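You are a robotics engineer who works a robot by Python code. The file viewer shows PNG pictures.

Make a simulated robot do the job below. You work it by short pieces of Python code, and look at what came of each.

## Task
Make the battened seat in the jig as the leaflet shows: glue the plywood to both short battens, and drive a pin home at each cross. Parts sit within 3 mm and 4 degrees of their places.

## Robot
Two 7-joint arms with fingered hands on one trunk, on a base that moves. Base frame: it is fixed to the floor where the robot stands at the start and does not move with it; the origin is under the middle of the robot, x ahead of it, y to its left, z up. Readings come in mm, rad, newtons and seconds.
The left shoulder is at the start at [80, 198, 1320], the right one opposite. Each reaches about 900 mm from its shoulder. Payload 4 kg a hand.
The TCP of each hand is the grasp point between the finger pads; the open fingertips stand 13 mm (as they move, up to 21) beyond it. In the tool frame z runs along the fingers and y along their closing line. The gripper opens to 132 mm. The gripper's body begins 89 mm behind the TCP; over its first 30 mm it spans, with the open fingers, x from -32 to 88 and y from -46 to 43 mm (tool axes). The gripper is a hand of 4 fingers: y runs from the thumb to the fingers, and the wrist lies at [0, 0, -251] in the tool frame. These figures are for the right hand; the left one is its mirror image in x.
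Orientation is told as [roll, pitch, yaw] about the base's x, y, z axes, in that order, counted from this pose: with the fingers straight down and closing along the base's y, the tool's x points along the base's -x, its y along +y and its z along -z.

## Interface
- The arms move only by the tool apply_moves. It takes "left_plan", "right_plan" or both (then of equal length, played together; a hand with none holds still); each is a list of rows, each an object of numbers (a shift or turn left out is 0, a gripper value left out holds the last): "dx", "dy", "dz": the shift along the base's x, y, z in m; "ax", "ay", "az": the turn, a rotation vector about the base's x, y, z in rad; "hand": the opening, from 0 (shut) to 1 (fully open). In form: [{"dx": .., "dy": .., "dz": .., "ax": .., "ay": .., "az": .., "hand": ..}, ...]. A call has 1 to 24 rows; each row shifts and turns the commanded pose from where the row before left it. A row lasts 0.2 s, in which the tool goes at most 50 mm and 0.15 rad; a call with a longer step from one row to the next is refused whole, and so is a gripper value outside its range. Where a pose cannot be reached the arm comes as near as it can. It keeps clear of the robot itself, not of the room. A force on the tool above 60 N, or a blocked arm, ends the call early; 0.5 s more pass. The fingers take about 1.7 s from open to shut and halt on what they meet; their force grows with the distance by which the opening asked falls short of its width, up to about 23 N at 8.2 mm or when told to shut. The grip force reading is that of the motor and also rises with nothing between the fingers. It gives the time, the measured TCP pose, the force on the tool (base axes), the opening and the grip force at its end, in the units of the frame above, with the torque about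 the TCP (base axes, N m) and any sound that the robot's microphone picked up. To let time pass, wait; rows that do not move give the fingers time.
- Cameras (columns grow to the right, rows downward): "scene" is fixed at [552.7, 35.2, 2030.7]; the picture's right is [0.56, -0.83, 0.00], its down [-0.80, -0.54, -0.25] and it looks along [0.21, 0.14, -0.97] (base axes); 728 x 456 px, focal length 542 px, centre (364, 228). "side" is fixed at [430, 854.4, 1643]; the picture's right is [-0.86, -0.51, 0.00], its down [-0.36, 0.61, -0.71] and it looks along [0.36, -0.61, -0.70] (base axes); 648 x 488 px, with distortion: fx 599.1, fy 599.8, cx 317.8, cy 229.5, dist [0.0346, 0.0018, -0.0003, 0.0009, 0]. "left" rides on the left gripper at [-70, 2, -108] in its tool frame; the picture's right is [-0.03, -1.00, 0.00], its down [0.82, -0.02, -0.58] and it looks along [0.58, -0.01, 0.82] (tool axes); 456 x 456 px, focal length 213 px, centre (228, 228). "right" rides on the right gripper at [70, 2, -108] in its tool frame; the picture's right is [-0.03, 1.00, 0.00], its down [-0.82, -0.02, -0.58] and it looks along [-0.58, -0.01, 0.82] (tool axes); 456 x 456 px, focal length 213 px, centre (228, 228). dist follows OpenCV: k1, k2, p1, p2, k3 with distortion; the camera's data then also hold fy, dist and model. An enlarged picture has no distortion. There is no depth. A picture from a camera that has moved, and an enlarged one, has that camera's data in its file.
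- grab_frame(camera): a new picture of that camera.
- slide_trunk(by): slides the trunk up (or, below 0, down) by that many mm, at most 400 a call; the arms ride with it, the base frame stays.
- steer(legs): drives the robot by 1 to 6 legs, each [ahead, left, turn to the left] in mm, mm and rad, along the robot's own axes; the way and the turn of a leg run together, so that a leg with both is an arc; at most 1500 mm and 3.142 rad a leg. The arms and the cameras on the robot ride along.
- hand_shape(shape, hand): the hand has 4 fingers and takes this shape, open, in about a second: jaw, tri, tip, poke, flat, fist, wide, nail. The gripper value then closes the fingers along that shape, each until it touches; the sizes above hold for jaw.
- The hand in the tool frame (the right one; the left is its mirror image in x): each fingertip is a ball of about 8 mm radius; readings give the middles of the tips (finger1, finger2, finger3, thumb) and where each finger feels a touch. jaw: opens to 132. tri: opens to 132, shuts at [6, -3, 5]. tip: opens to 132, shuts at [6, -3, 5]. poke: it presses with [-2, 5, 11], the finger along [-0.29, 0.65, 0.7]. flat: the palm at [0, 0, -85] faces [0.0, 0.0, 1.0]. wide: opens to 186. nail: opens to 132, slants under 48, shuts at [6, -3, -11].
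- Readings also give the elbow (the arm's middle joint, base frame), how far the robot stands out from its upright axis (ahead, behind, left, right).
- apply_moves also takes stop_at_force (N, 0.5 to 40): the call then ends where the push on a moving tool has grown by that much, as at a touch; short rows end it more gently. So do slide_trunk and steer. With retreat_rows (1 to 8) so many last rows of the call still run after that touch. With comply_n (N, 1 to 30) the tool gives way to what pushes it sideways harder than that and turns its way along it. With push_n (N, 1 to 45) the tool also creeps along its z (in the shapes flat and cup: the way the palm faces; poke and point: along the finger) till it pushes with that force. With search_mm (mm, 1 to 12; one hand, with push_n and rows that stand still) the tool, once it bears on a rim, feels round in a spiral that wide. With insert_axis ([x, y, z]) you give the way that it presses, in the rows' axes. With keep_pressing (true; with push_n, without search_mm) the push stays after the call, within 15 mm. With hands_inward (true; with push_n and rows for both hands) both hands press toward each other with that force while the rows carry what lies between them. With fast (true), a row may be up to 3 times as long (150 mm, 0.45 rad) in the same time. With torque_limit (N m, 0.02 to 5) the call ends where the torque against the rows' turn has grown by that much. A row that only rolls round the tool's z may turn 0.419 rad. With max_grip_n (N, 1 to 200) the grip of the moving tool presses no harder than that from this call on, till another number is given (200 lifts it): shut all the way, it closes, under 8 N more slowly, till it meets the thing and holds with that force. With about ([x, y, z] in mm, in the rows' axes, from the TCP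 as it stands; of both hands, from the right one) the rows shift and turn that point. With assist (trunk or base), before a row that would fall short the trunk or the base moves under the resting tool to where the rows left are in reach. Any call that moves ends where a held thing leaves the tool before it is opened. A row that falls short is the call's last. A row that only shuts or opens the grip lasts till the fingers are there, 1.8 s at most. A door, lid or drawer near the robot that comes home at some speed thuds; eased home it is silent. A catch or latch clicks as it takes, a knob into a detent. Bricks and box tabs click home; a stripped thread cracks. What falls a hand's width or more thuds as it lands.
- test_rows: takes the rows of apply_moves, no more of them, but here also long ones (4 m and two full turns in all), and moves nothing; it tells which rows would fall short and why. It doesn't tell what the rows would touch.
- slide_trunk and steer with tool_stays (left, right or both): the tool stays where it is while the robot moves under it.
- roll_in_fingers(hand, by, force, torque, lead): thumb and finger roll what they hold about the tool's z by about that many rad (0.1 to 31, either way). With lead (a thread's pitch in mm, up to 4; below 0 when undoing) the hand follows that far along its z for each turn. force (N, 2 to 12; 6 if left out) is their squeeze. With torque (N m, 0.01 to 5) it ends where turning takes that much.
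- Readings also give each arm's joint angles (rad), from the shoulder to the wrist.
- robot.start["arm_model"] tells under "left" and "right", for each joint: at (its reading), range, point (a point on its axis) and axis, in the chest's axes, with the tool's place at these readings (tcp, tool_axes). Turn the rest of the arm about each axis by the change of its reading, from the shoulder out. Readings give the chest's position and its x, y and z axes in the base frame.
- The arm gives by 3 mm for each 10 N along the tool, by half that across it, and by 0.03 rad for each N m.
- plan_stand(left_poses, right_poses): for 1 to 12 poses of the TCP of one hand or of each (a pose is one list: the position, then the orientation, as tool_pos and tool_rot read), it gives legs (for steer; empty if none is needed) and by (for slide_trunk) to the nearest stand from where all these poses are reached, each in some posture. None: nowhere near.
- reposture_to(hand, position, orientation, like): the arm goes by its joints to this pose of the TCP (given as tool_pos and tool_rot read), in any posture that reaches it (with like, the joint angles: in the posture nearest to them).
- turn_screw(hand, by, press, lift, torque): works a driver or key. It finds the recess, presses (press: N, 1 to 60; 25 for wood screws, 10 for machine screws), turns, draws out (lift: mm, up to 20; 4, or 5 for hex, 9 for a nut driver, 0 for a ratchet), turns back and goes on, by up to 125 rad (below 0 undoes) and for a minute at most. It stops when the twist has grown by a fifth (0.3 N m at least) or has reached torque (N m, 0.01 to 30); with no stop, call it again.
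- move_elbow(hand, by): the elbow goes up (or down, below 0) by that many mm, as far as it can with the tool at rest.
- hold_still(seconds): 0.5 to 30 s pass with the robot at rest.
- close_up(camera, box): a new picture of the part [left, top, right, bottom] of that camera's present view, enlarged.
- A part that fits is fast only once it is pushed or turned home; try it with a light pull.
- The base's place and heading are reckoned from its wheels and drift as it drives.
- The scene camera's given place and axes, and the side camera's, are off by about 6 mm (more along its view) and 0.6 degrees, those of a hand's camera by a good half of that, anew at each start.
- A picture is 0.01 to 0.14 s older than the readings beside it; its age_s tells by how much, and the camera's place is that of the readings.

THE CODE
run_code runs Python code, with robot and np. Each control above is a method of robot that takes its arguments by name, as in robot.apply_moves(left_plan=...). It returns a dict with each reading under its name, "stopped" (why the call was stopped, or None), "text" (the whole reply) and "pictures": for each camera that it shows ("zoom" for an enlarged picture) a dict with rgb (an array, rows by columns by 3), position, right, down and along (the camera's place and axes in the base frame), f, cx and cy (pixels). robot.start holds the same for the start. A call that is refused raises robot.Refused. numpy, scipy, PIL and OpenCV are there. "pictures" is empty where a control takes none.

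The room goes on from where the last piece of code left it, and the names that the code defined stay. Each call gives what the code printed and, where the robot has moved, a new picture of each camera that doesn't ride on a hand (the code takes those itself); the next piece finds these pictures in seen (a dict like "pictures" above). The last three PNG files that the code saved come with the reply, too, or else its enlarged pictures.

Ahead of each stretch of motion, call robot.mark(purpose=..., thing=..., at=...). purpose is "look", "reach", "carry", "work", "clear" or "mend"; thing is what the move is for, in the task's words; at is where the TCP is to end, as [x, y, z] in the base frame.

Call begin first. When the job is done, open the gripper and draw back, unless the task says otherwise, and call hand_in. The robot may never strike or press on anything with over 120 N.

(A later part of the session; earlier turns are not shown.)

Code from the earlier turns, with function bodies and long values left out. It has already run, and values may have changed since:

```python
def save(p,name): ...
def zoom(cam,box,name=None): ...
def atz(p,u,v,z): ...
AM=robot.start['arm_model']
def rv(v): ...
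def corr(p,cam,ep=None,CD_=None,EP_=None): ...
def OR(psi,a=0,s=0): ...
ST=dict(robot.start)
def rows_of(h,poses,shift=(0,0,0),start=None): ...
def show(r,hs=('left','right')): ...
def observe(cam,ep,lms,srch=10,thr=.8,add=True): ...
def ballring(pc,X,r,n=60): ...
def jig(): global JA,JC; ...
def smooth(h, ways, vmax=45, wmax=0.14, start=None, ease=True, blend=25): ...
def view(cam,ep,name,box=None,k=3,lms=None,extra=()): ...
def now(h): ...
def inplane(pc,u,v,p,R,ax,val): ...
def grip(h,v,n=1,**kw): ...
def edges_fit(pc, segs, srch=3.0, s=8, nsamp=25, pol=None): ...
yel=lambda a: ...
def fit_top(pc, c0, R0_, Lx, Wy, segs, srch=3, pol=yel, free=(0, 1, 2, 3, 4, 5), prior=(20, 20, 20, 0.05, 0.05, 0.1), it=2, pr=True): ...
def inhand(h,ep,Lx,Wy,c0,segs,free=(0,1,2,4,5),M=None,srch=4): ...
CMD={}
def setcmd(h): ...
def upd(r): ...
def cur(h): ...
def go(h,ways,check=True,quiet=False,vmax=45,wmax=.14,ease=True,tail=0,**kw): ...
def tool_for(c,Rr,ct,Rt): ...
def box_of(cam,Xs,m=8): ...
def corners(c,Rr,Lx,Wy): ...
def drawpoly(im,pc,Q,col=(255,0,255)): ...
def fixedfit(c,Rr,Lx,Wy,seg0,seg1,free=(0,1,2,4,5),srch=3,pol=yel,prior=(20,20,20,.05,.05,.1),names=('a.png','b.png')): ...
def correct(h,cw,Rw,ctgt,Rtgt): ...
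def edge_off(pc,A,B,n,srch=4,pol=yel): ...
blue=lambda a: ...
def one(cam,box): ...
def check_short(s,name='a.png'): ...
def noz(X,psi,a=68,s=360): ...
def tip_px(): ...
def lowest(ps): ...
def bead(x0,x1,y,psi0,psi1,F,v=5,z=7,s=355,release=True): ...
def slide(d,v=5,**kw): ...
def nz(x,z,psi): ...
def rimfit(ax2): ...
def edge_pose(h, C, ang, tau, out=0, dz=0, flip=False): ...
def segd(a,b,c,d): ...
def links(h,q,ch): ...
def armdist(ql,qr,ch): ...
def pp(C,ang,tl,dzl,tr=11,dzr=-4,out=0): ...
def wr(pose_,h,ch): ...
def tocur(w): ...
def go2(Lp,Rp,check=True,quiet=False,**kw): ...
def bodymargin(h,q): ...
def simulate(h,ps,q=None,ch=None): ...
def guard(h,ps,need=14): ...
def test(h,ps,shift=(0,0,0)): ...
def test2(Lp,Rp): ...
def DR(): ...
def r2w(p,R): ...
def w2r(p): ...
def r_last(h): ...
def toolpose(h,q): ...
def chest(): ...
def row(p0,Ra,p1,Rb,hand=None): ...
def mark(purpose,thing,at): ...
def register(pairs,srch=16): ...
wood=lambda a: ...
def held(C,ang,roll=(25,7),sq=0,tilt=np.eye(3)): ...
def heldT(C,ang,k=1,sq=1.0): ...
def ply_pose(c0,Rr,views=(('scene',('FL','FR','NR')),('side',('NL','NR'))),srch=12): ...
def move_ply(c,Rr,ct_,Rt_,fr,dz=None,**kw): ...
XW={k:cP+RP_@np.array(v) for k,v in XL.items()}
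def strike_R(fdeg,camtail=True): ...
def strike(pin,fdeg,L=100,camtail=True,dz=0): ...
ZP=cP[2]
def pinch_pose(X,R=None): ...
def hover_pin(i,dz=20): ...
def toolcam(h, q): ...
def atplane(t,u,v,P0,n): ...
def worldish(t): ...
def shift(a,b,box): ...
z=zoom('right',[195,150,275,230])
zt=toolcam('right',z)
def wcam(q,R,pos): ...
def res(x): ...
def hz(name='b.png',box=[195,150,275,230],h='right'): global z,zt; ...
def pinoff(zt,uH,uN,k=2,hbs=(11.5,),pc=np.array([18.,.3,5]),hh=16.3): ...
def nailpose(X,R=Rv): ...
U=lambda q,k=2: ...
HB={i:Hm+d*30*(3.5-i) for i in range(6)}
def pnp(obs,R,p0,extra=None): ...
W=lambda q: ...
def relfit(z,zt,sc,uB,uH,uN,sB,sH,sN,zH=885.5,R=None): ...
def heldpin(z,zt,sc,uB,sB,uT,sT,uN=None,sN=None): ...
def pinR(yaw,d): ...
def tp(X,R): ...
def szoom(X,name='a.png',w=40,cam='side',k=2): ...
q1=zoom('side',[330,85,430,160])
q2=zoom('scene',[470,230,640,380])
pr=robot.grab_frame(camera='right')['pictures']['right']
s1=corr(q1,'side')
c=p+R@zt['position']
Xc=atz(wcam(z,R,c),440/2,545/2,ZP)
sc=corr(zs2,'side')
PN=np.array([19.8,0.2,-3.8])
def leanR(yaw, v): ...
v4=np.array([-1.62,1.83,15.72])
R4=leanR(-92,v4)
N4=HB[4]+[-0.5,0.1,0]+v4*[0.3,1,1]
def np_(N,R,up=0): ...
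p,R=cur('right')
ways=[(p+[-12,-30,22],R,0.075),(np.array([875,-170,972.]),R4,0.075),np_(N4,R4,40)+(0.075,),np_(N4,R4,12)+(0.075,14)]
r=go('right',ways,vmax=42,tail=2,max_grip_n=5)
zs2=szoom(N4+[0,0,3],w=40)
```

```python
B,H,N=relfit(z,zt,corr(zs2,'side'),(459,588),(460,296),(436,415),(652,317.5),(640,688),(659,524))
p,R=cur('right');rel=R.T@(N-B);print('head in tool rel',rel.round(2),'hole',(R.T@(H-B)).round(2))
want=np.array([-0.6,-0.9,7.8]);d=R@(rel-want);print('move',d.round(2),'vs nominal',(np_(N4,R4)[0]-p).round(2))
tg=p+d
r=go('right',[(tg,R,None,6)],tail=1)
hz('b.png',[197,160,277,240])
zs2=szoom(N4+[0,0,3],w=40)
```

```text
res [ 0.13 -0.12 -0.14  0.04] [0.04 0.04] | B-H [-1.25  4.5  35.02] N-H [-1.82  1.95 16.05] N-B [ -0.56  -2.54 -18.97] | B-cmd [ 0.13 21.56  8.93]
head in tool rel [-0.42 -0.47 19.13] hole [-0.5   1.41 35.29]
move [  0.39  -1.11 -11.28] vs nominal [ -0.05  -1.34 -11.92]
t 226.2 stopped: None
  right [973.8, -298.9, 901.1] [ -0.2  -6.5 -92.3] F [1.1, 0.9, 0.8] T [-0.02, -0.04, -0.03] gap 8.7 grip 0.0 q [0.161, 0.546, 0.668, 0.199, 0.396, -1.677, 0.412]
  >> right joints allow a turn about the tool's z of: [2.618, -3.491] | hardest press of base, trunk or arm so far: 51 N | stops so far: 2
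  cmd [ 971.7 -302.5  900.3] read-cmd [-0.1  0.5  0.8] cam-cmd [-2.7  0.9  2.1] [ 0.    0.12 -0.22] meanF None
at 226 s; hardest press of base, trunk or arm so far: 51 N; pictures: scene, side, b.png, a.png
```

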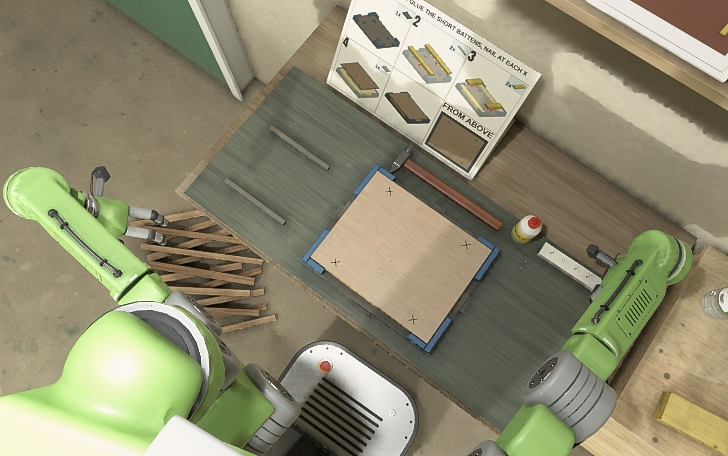

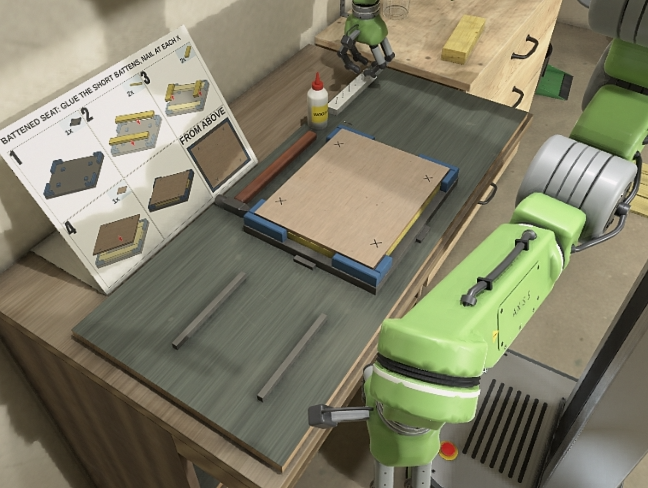

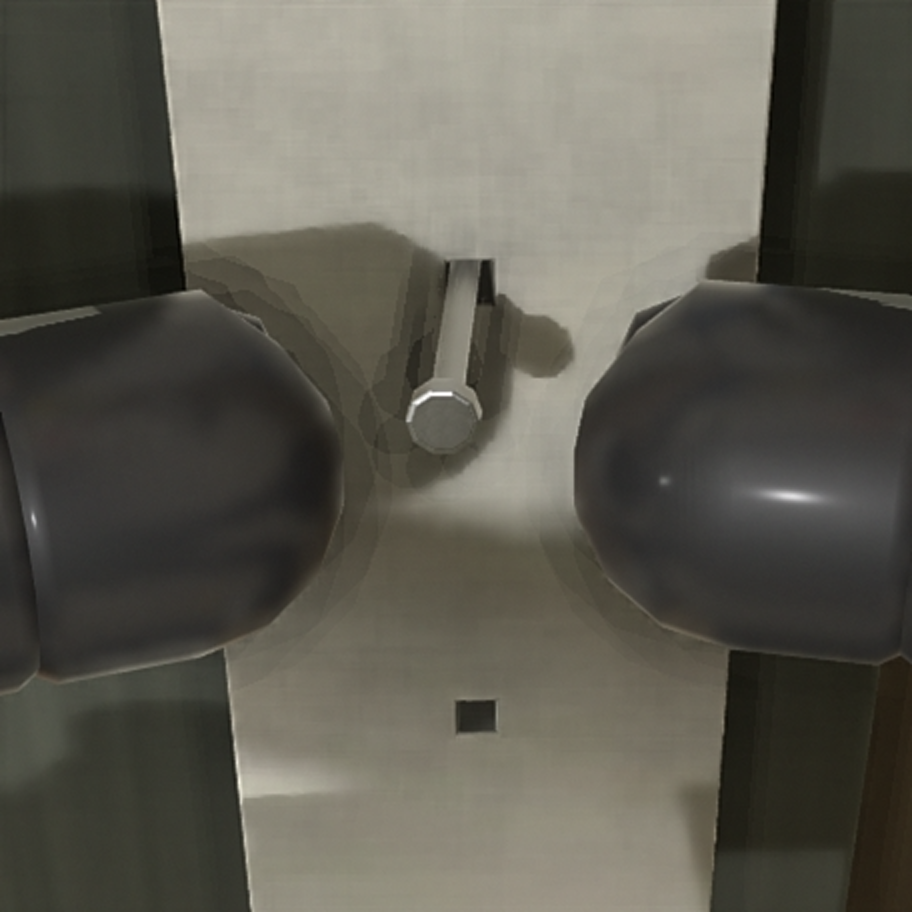

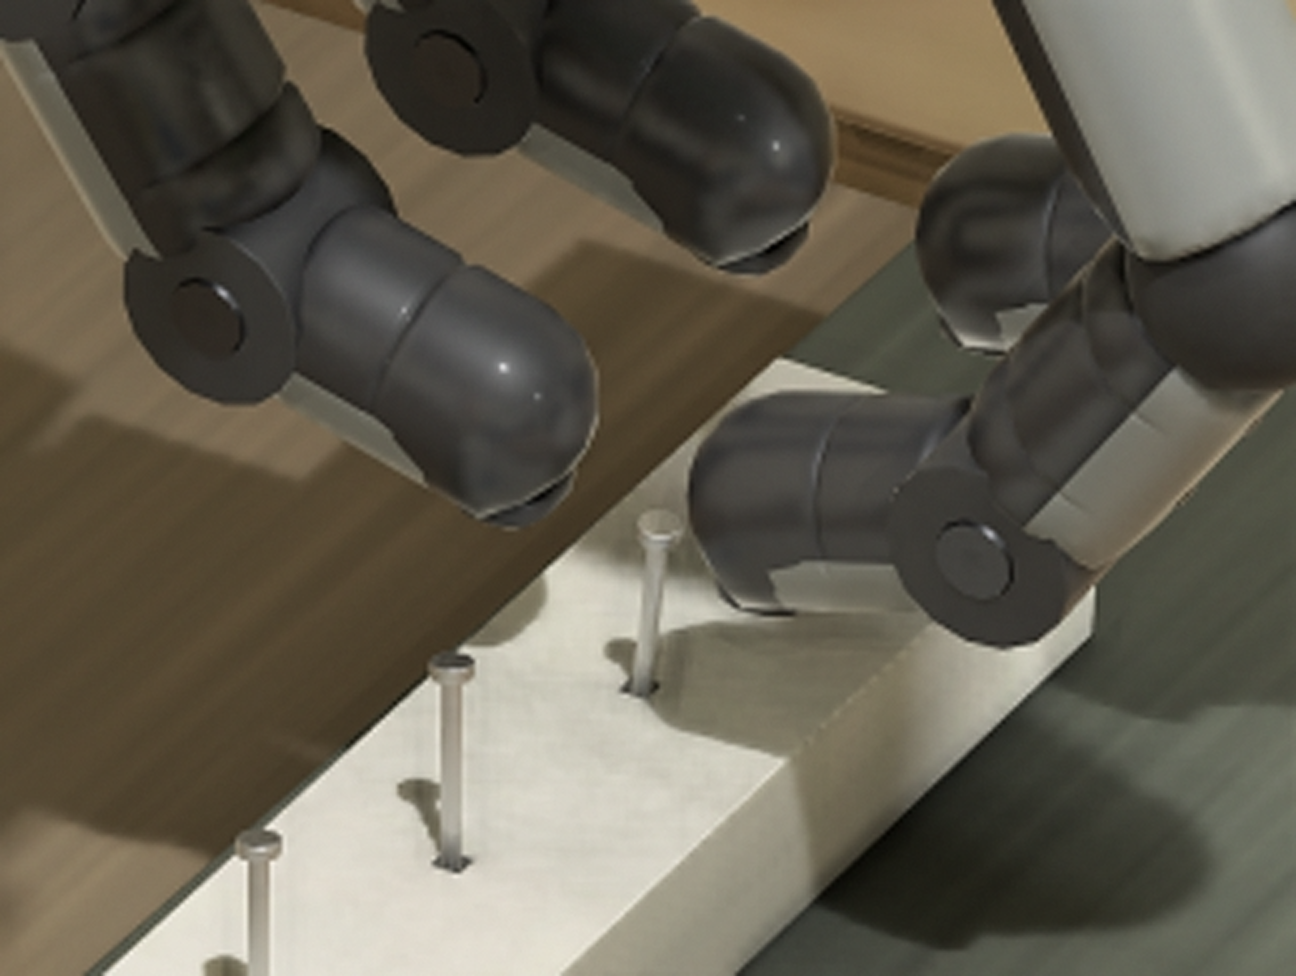

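```python
B,H,N=relfit(z,zt,corr(zs2,'side'),(459,474),(470,282),(444,423),(644,447),(640,688),(660,523))
p,R=cur('right');rel=R.T@(N-B);print('head in tool rel',rel.round(2),'hole',(R.T@(H-B)).round(2))
d=R@(rel-want);print('move',d.round(2))
```

```text
res [ 0.03 -0.03 -0.03  0.01] [0.04 0.04] | B-H [-1.26  4.41 23.82] N-H [-1.82  1.96 16.1 ] N-B [-0.55 -2.45 -7.72] | B-cmd [-0.27 22.58  9.02]
head in tool rel [-1.59 -0.47  7.95] hole [-1.67  1.42 24.16]
move [ 0.4  -1.02 -0.03]
at 226 s; hardest press of base, trunk or arm so far: 51 N; pictures: none, as the robot has not moved
```

```python
p,R=cur('right');tg=p+[0.4,-1.05,0]
r=robot.apply_moves(right_plan=rows_of('right',[(tg,R),(tg,R)]));upd(r);CMD['right']=(tg,R)
hz('b.png',[197,160,277,240])
```

```text
at 227 s; hardest press of base, trunk or arm so far: 51 N; pictures: scene, side, b.png
```

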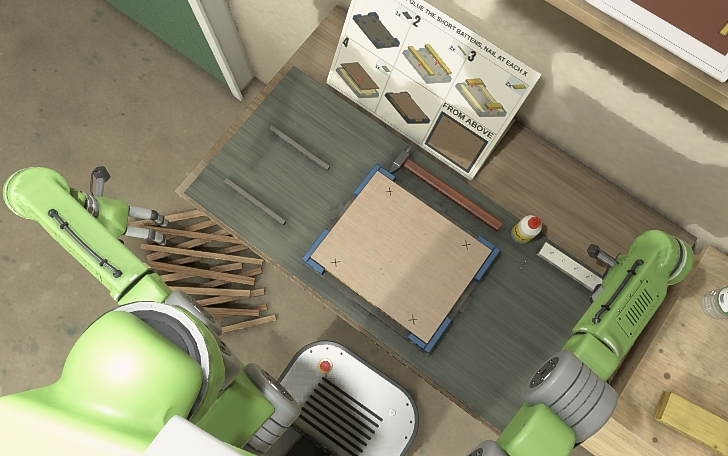

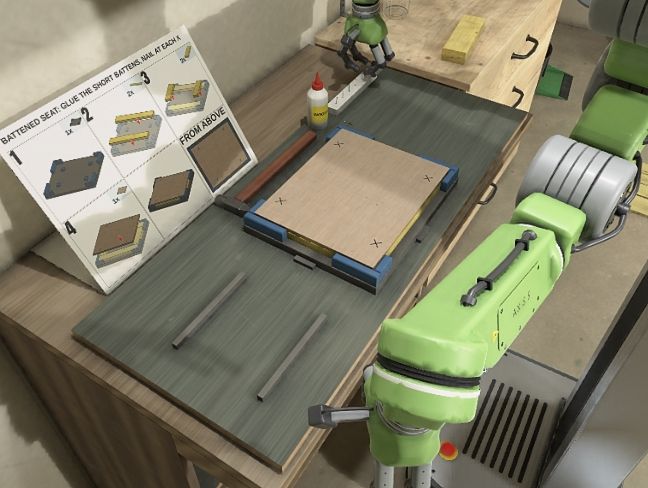

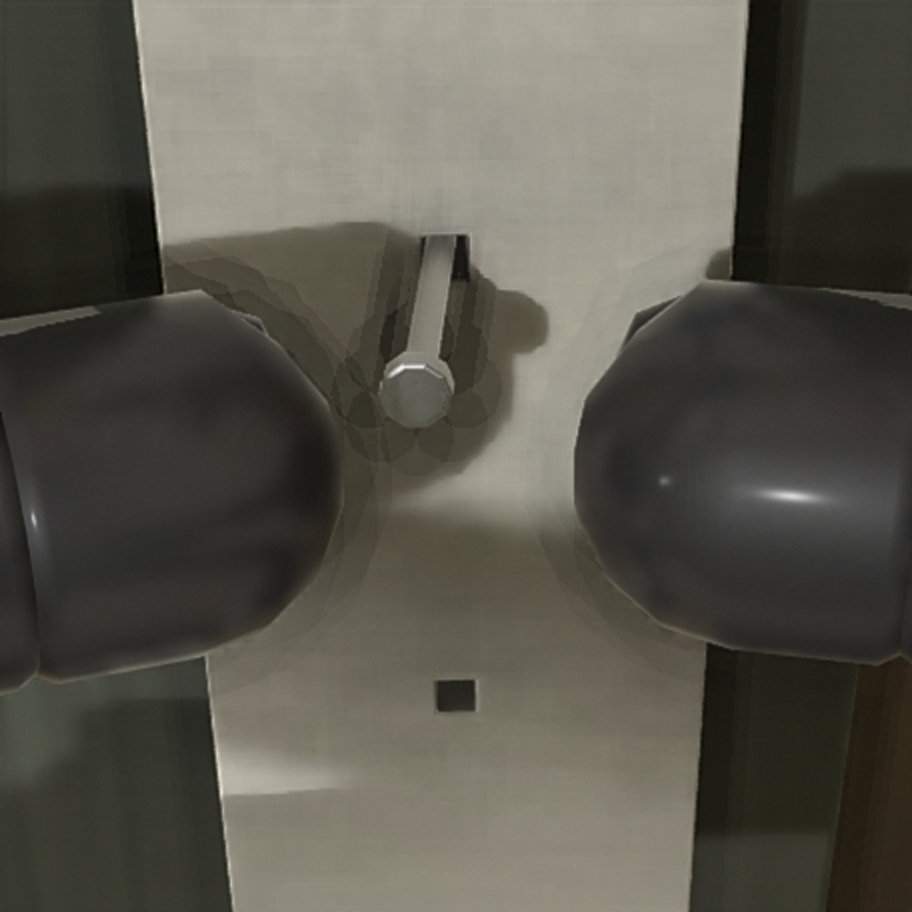

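```python
p,R=cur('right');tg=p+[0,0.55,0]
r=robot.apply_moves(right_plan=rows_of('right',[(tg,R),(tg,R)]));upd(r);CMD['right']=(tg,R)
hz('c.png',[197,160,277,240])
r=robot.apply_moves(right_plan=[{'hand':0.0}]*4,max_grip_n=4);show(r,('right',));print(r.get('right_touch'),r.get('right_mean force'),r['right_fingertips'])
hz('b.png',[197,160,277,240])
zs2=szoom(N4+[0,0,3],w=40)
```

```text
t 228.4 stopped: None
  right [972.9, -299.6, 900.9] [ -0.1  -6.5 -92.3] F [-0.7, 0.0, 0.6] T [0.0, -0.01, 0.01] gap 0.0 grip 4.4 q [0.162, 0.553, 0.661, 0.197, 0.394, -1.676, 0.41]
  >> right joints allow a turn about the tool's z of: [2.618, -3.491] | hardest press of base, trunk or arm so far: 51 N | stops so far: 2
None [-0.04, 0.11, 0.0] [[18.1, 6.7, -11.1], [-18.1, 5.7, -10.7], [-17.7, -6.2, -11.2], [18.5, -5.4, -11.4]]
at 228 s; hardest press of base, trunk or arm so far: 51 N; pictures: scene, side, c.png, b.png, a.png
```

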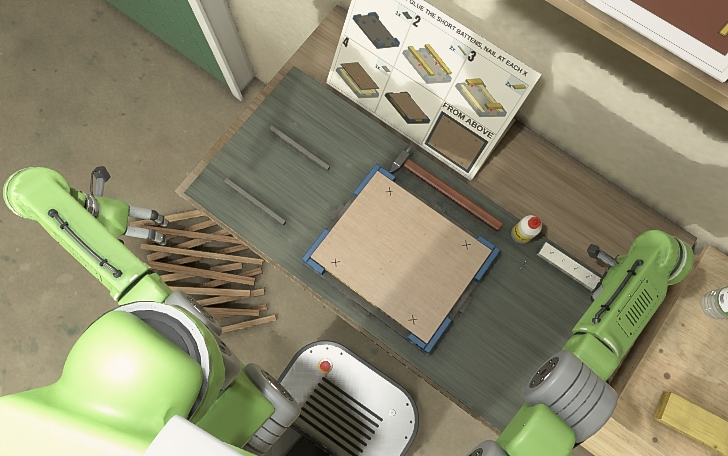

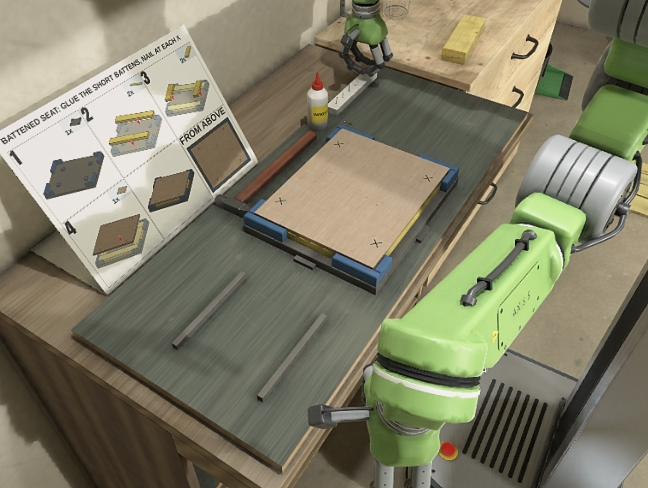

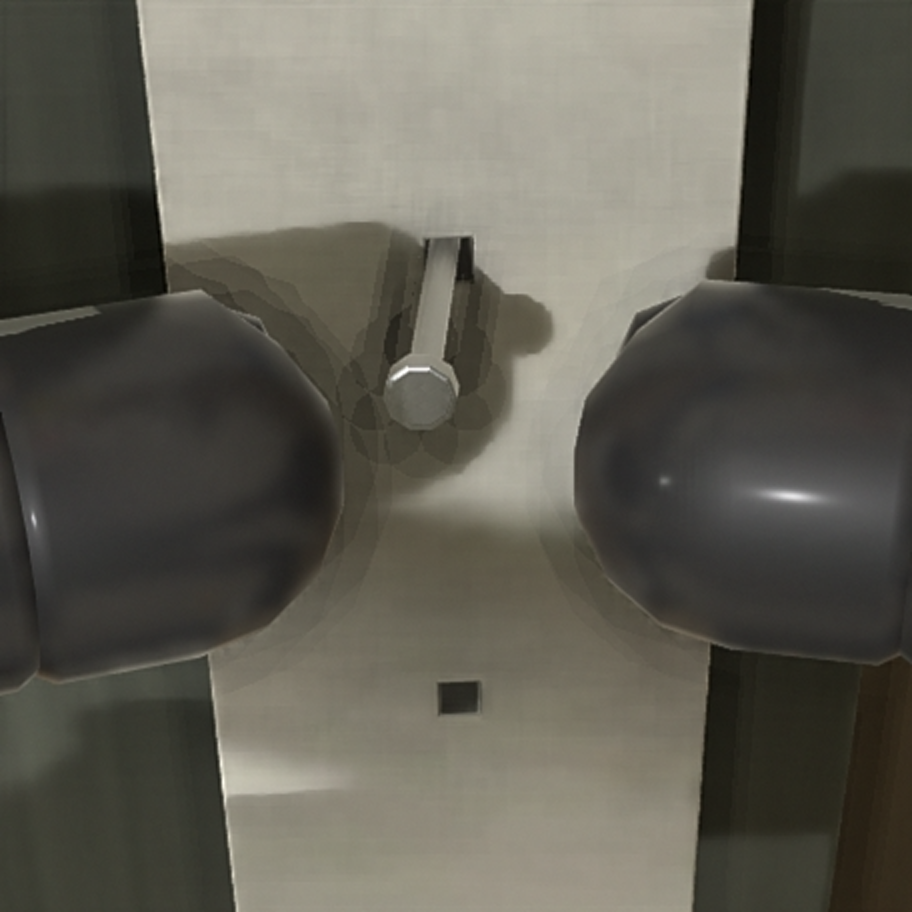

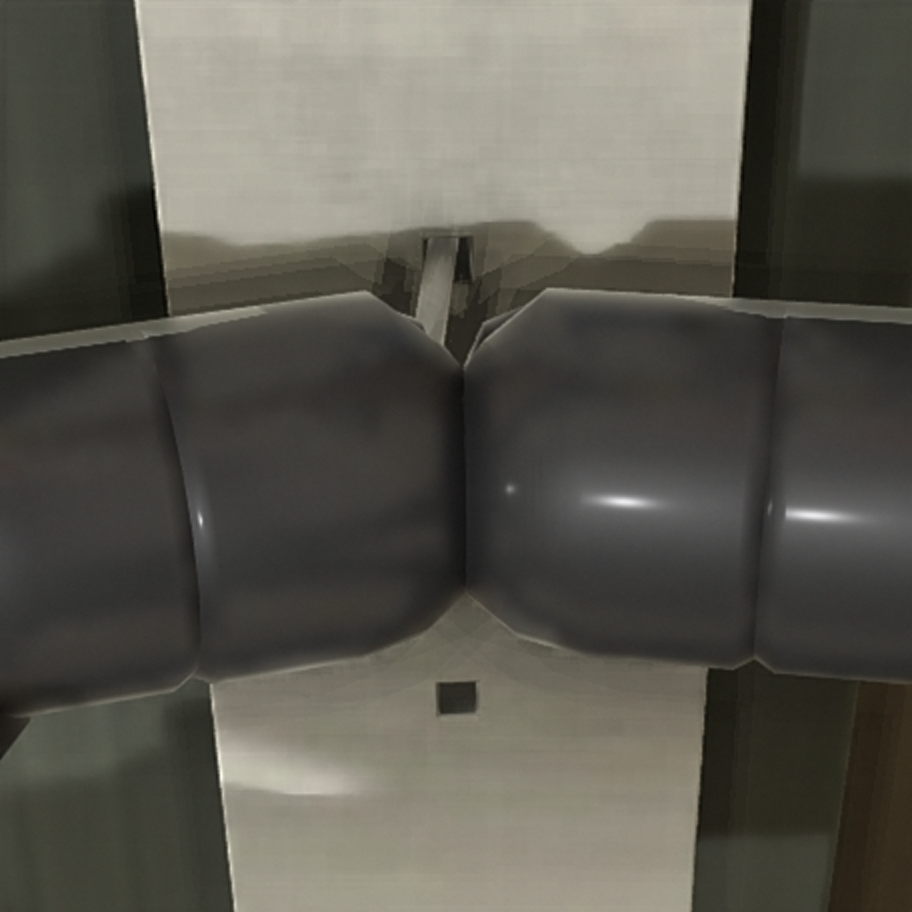

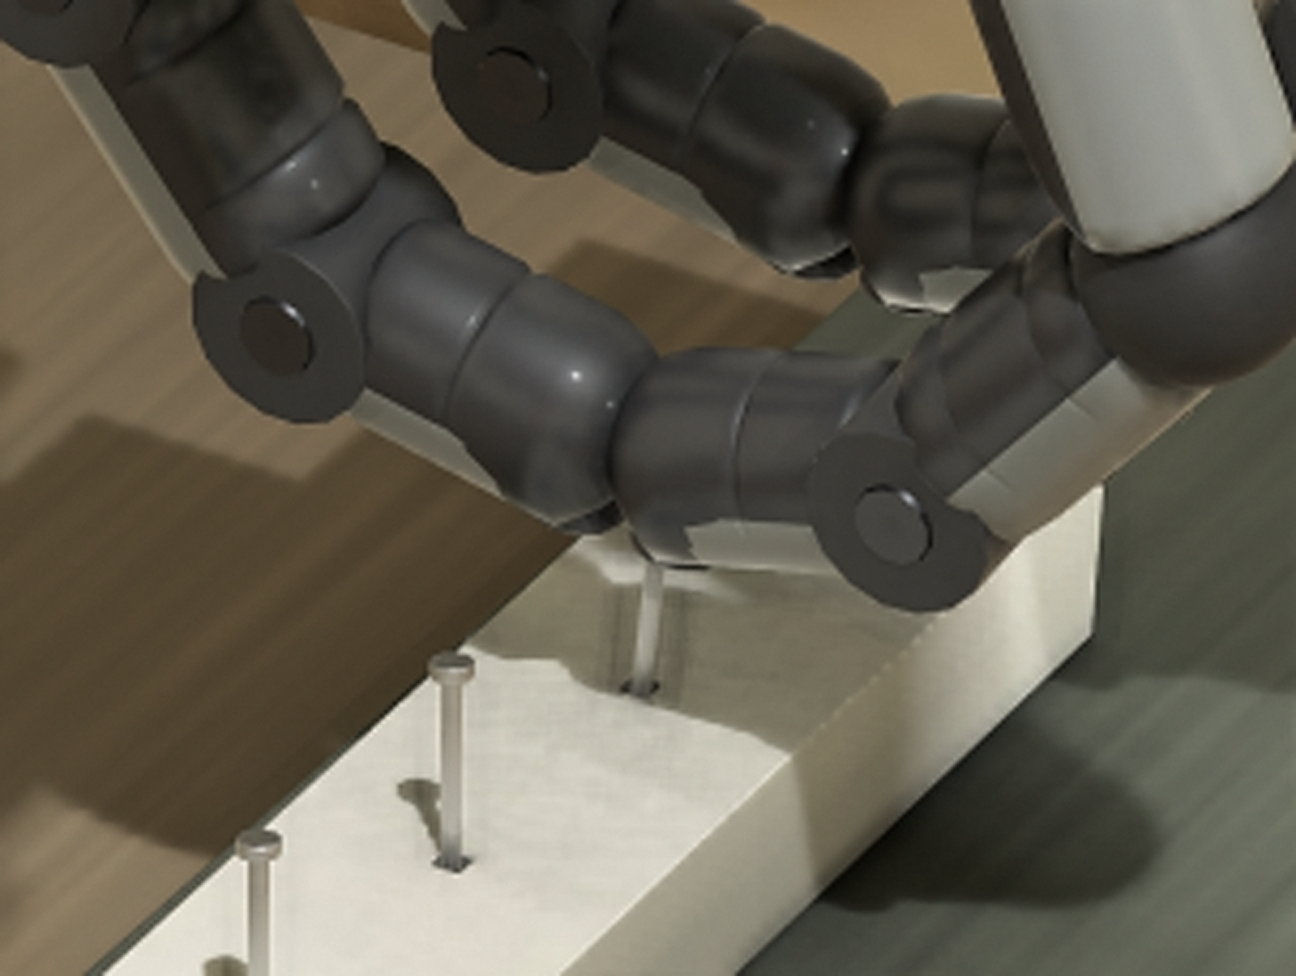

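```python
p,R=cur('right');tg=p+R@[0,0,4.0]
mark('mend','pin',tg)
r=robot.apply_moves(right_plan=[{'hand':0.07}]);upd(r)
r=robot.apply_moves(right_plan=rows_of('right',[((p+tg)/2,R),(tg,R),(tg,R)]));upd(r);CMD['right']=(tg,R)
hz('b.png',[197,160,277,240])
zs2=szoom(N4+[0,0,3],w=40)
```

```text
at 230 s; hardest press of base, trunk or arm so far: 51 N; pictures: scene, side, b.png, a.png
```

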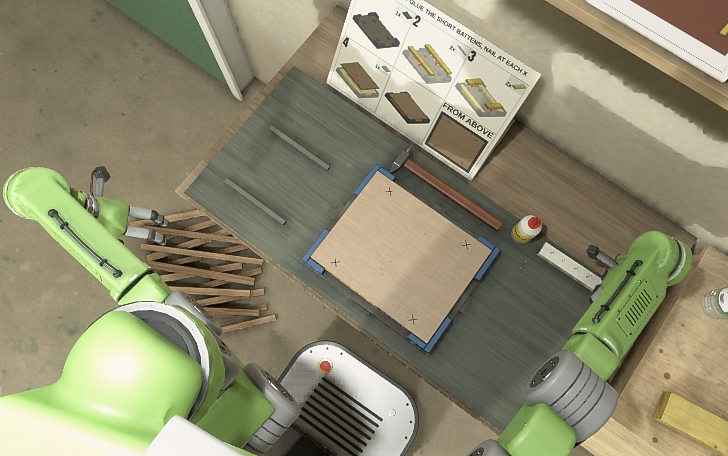

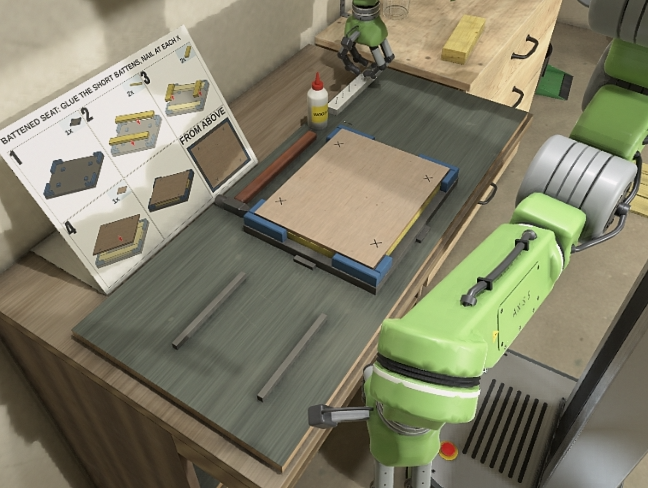

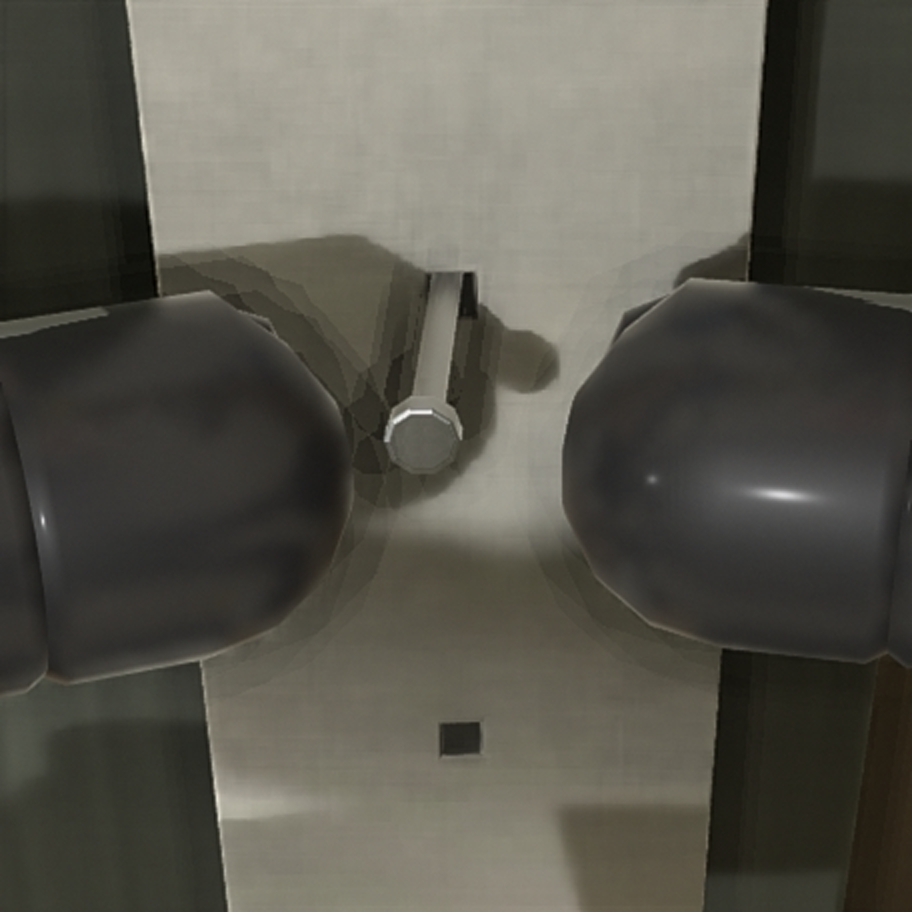

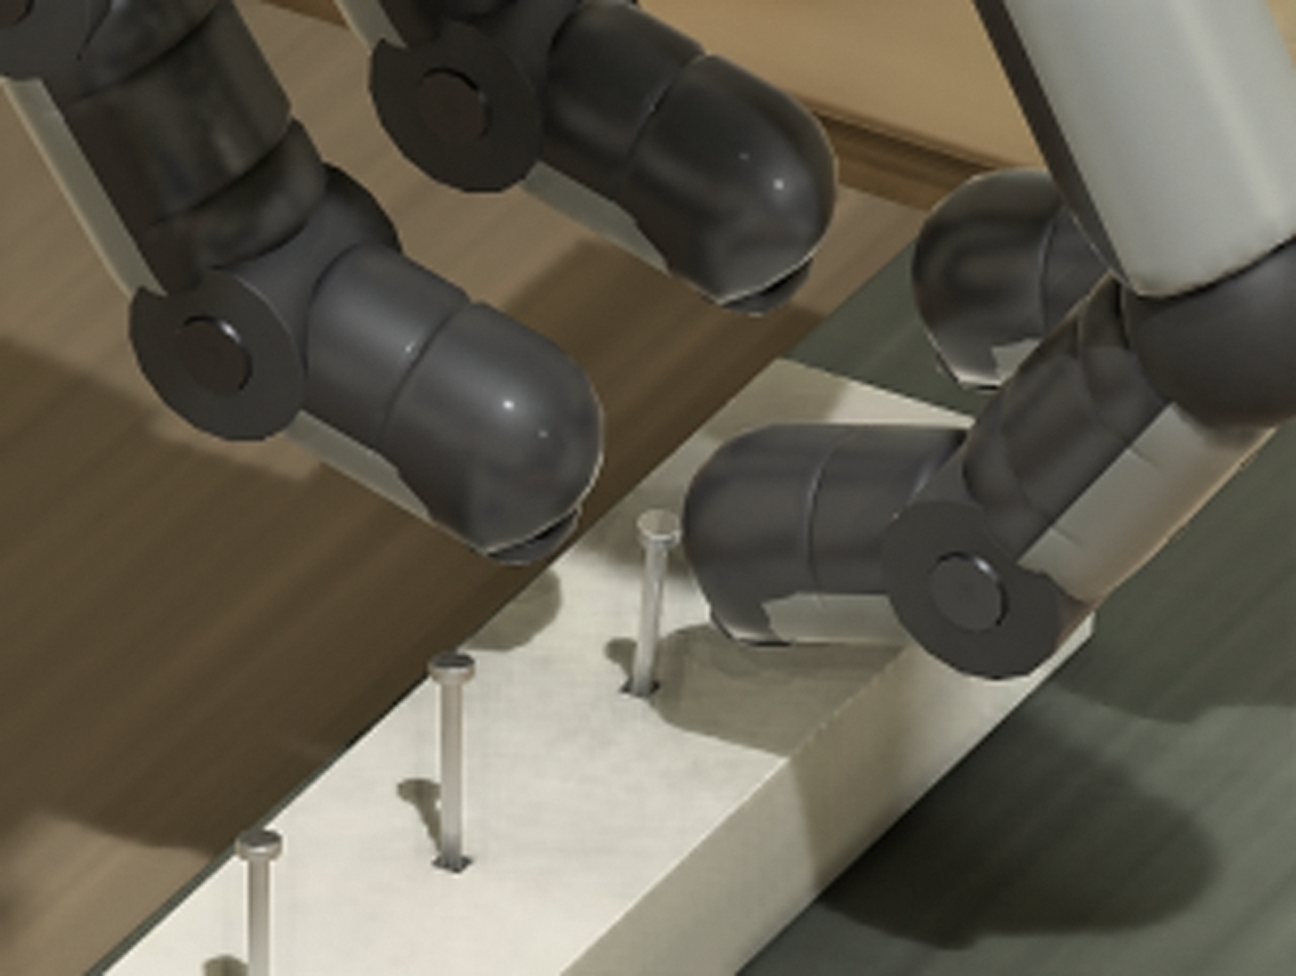

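```python
mark('reach','pin',cur('right')[0])
r=robot.apply_moves(right_plan=[{'hand':0.0}]*4,max_grip_n=3);show(r,('right',));print(r.get('right_touch'),r.get('right_mean force'),r['right_fingertips'])
hz('b.png',[197,160,277,240])
zs2=szoom(N4+[0,0,3],w=40)
```

```text
t 231.6 stopped: None
  right [972.8, -300.4, 898.0] [ -0.1  -6.5 -92.3] F [0.3, -0.1, 1.2] T [0.04, -0.01, -0.01] gap 0.0 grip 3.5 q [0.162, 0.56, 0.644, 0.197, 0.389, -1.662, 0.405]
  >> right joints allow a turn about the tool's z of: [2.618, -3.491] | hardest press of base, trunk or arm so far: 51 N | stops so far: 2
[[14.6, 2.1, -4.7], None, None, [14.7, -1.3, -4.7]] [-0.11, 0.0, 1.11] [[18.2, 5.6, -10.9], [-18.4, 5.9, -11.0], [-17.8, -5.5, -10.8], [17.7, -5.9, -10.6]]
at 232 s; hardest press of base, trunk or arm so far: 51 N; pictures: scene, side, b.png, a.png
```

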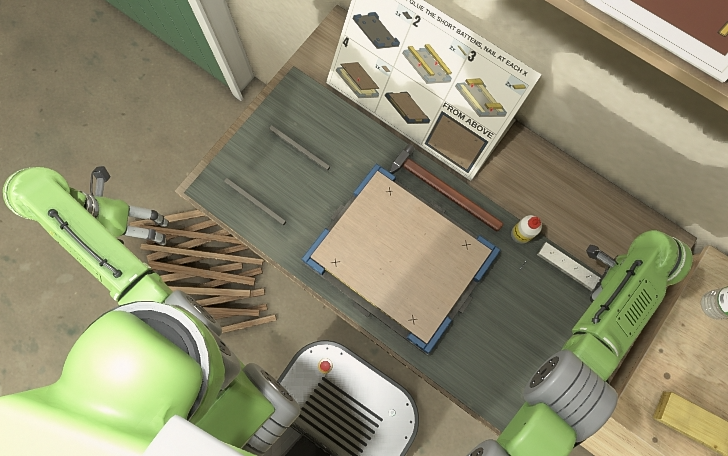

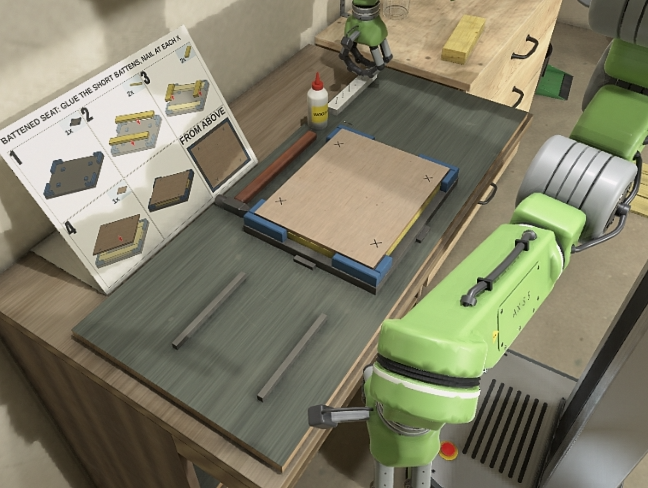

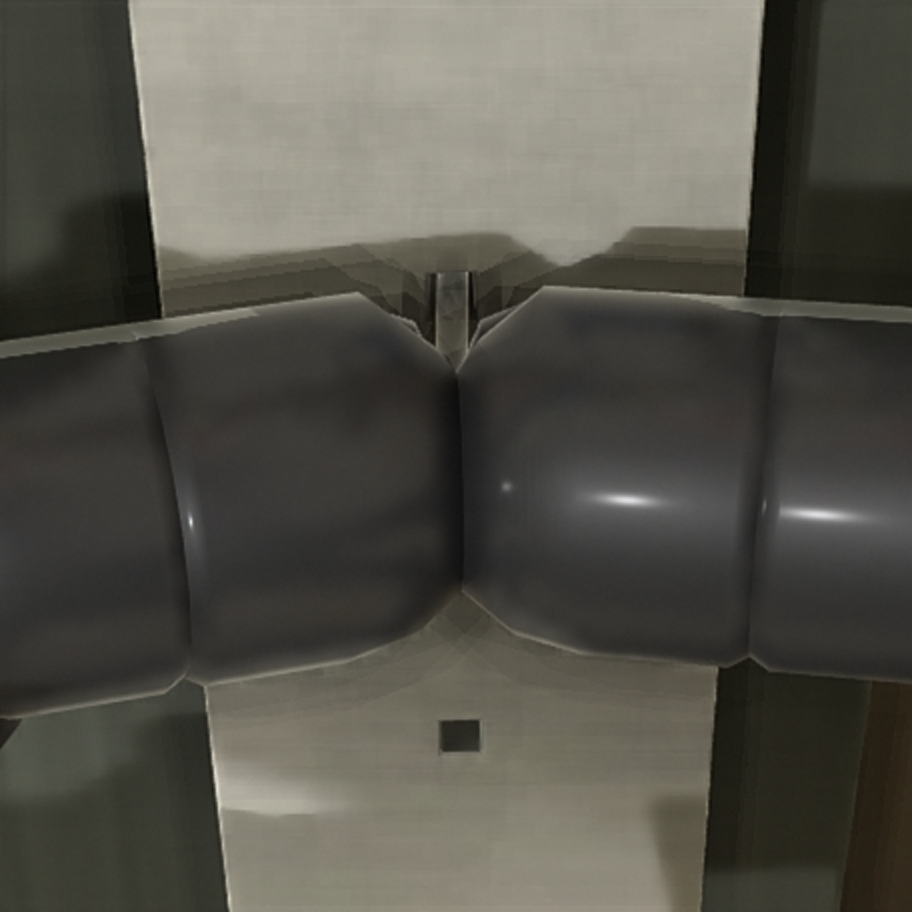

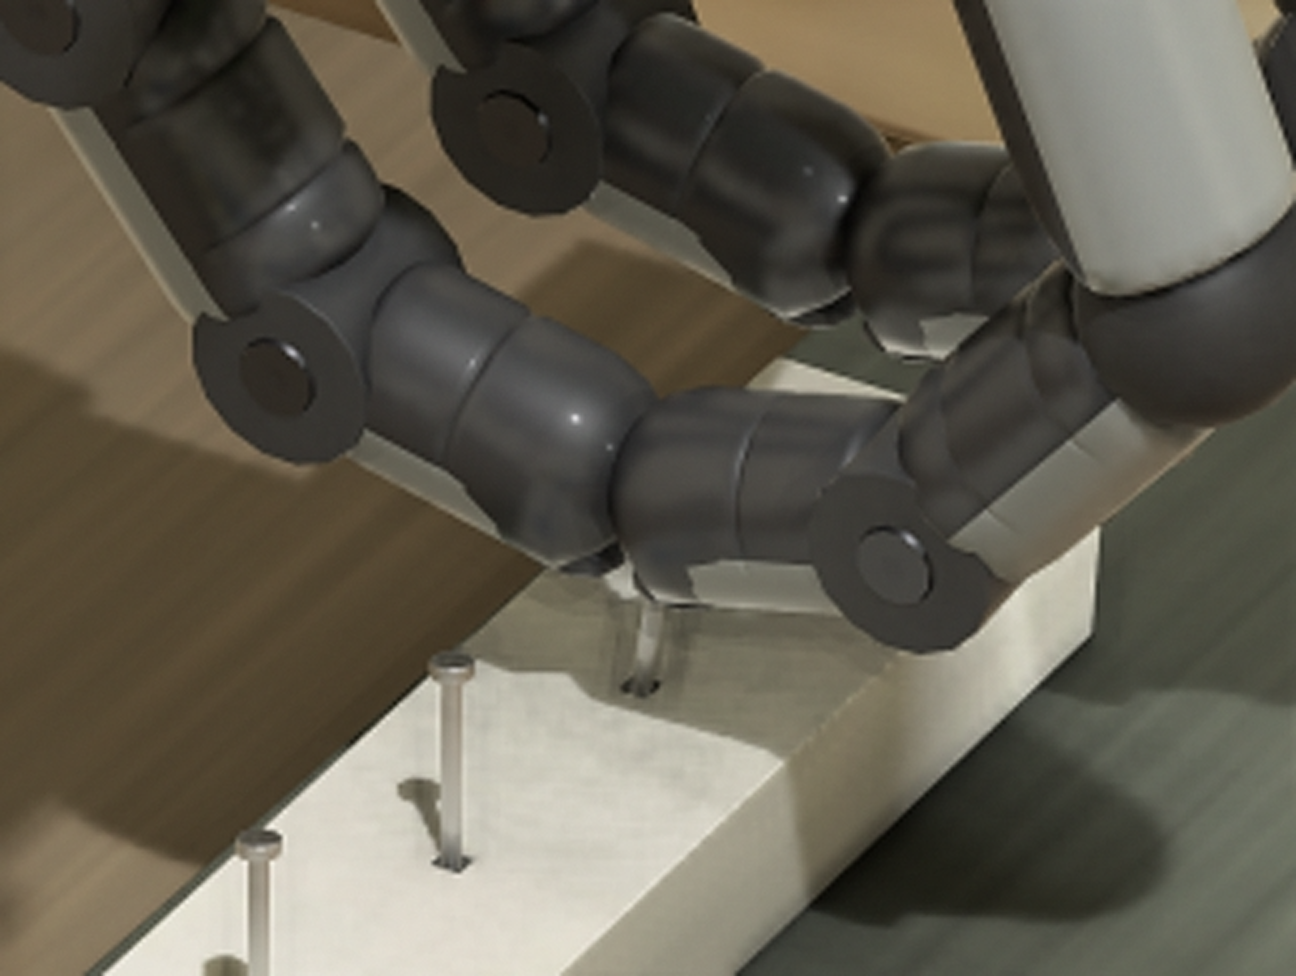

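```python
p,R=cur('right');Bc=p+R@[18,0,-11];print('ball cmd',Bc)
Rv=OR(-92,0,0)
B2=Bc+[0,-2.6,-8.6];tg=B2-Rv@[18,0,-11]
mark('mend','pin',tg)
r=robot.apply_moves(right_plan=[{'hand':0.07}]);upd(r)
r=go('right',[(tg,Rv,None,4)],wmax=.04,tail=1)
hz('b.png',[197,170,277,250])
zs2=szoom(N4+[0,0,-3],w=40)
```

```text
ball cmd [ 972.79633853 -284.33477619  905.24293815]
t 234.1 stopped: None
  right [975.2, -302.3, 887.0] [  0.1  -0.1 -92.4] F [0.2, -0.4, 0.2] T [-0.02, 0.0, -0.01] gap 8.7 grip 0.0 q [0.215, 0.62, 0.564, 0.18, 0.485, -1.625, 0.318]
  >> right joints allow a turn about the tool's z of: [2.618, -3.316] | hardest press of base, trunk or arm so far: 51 N | stops so far: 2
  cmd [ 972.2 -304.9  885.6] read-cmd [ 0.8 -0.4  1.4] cam-cmd [-1.  -0.1  2.7] [-0.17 -0.06 -0.25] meanF None
at 234 s; hardest press of base, trunk or arm so far: 51 N; pictures: scene, side, b.png, a.png
```

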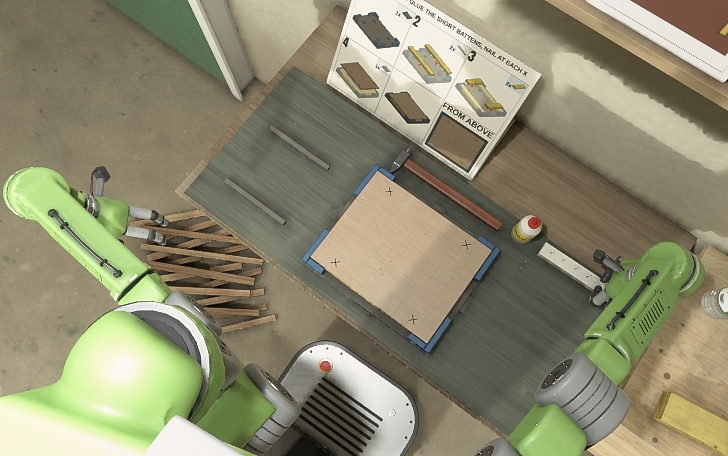

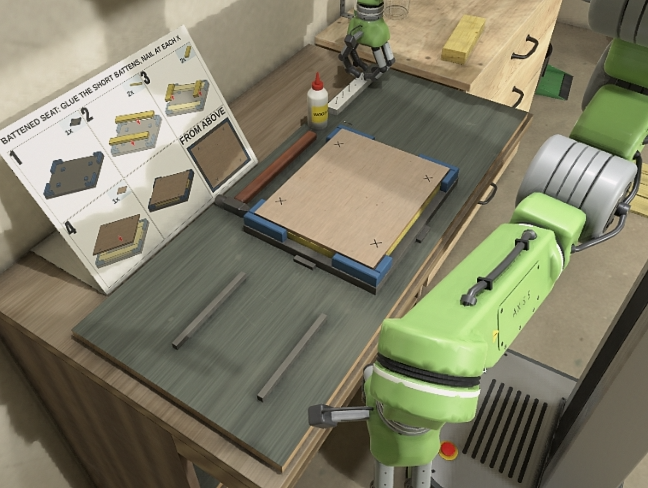

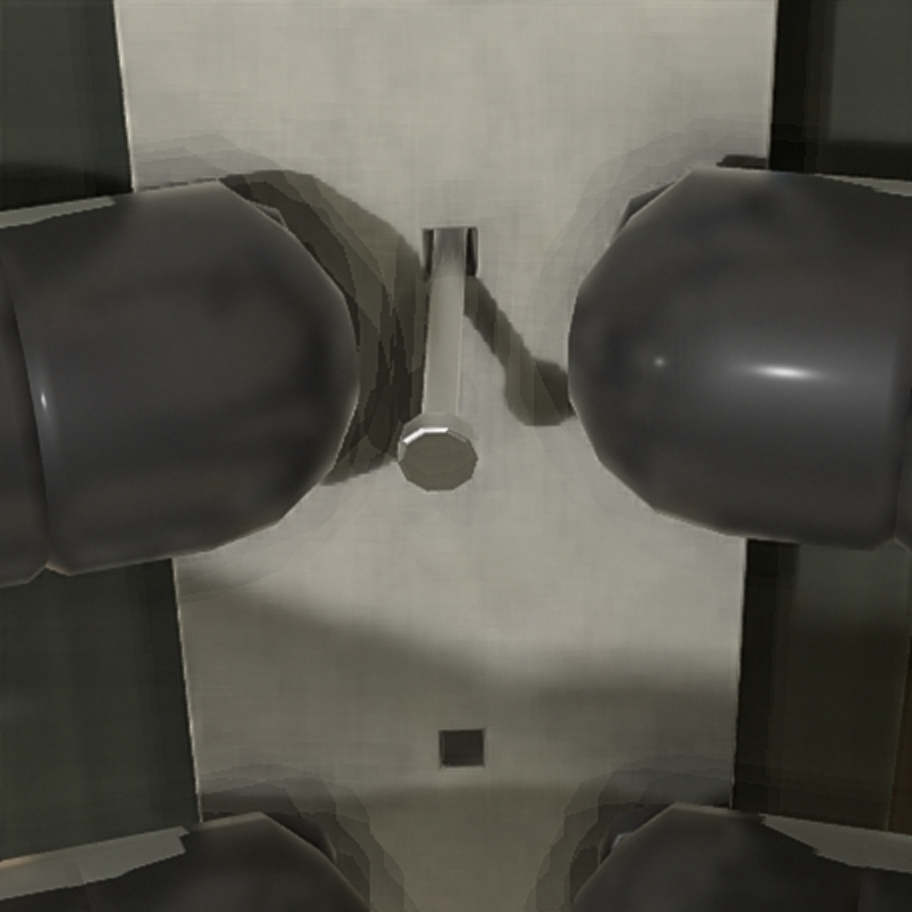

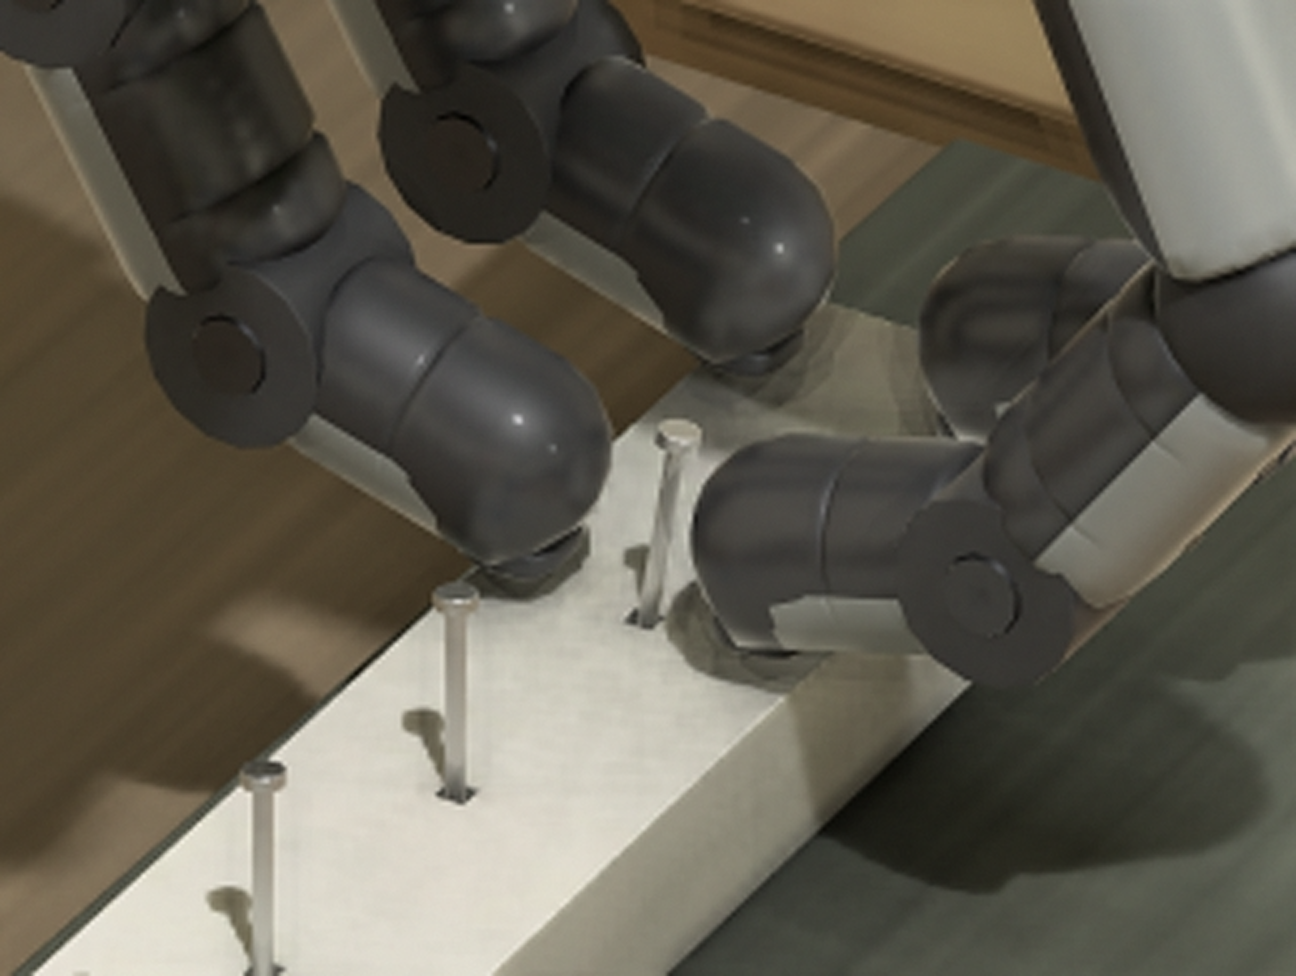

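```python
B,H,N=relfit(z,zt,corr(zs2,'side'),(463,360),(451,253),(438,461),(652.5,494.5),(644,619),(678,433))
R=CMD['right'][1];hb=B[2]-H[2];print('shank rel',(R.T@(H+(N-H)*hb/(N[2]-H[2])-B)).round(2))
def camonly(zt,eL,eR,uH,uN,Bt=np.array([18.45,0.45,-10.4]),hh=15.9):
    R=CMD['right'][1];up=R.T@[0,0,1]
    f=lambda u,hb:atplane(zt,u[0]/2,u[1]/2,Bt-hb*up,up)
    w=lambda hb:np.linalg.norm(f(eL,hb)-f(eR,hb));hb=10+(30-w(10))/(w(11)-w(10))
    Hh=f(uH,hb);Nh=f(uN,hb-hh);print('hb %.2f'%hb,'hole',(Hh-Bt).round(2),'head',(Nh-Bt).round(2),'shank',(Hh+(Nh-Hh)*hb/hh-Bt).round(2));return hb,Hh-Bt,Nh-Bt
camonly(zt,(138,260),(765,246),(451,253),(438,461))
```

```text
res [ 0.14 -0.12 -0.18  0.04] [0.13 0.13] | B-H [ 0.04  0.05 10.99] N-H [-1.18 -2.02 15.81] N-B [-1.23 -2.07  4.82] | B-cmd [ 0.69 20.51 10.85]
shank rel [-1.48 -0.81 -0.  ]
hb 11.33 hole [-0.53  0.06 11.33] head [-2.65 -1.02 -4.57] shank [-2.04 -0.71  0.  ]
at 234 s; hardest press of base, trunk or arm so far: 51 N; pictures: none, as the robot has not moved
```

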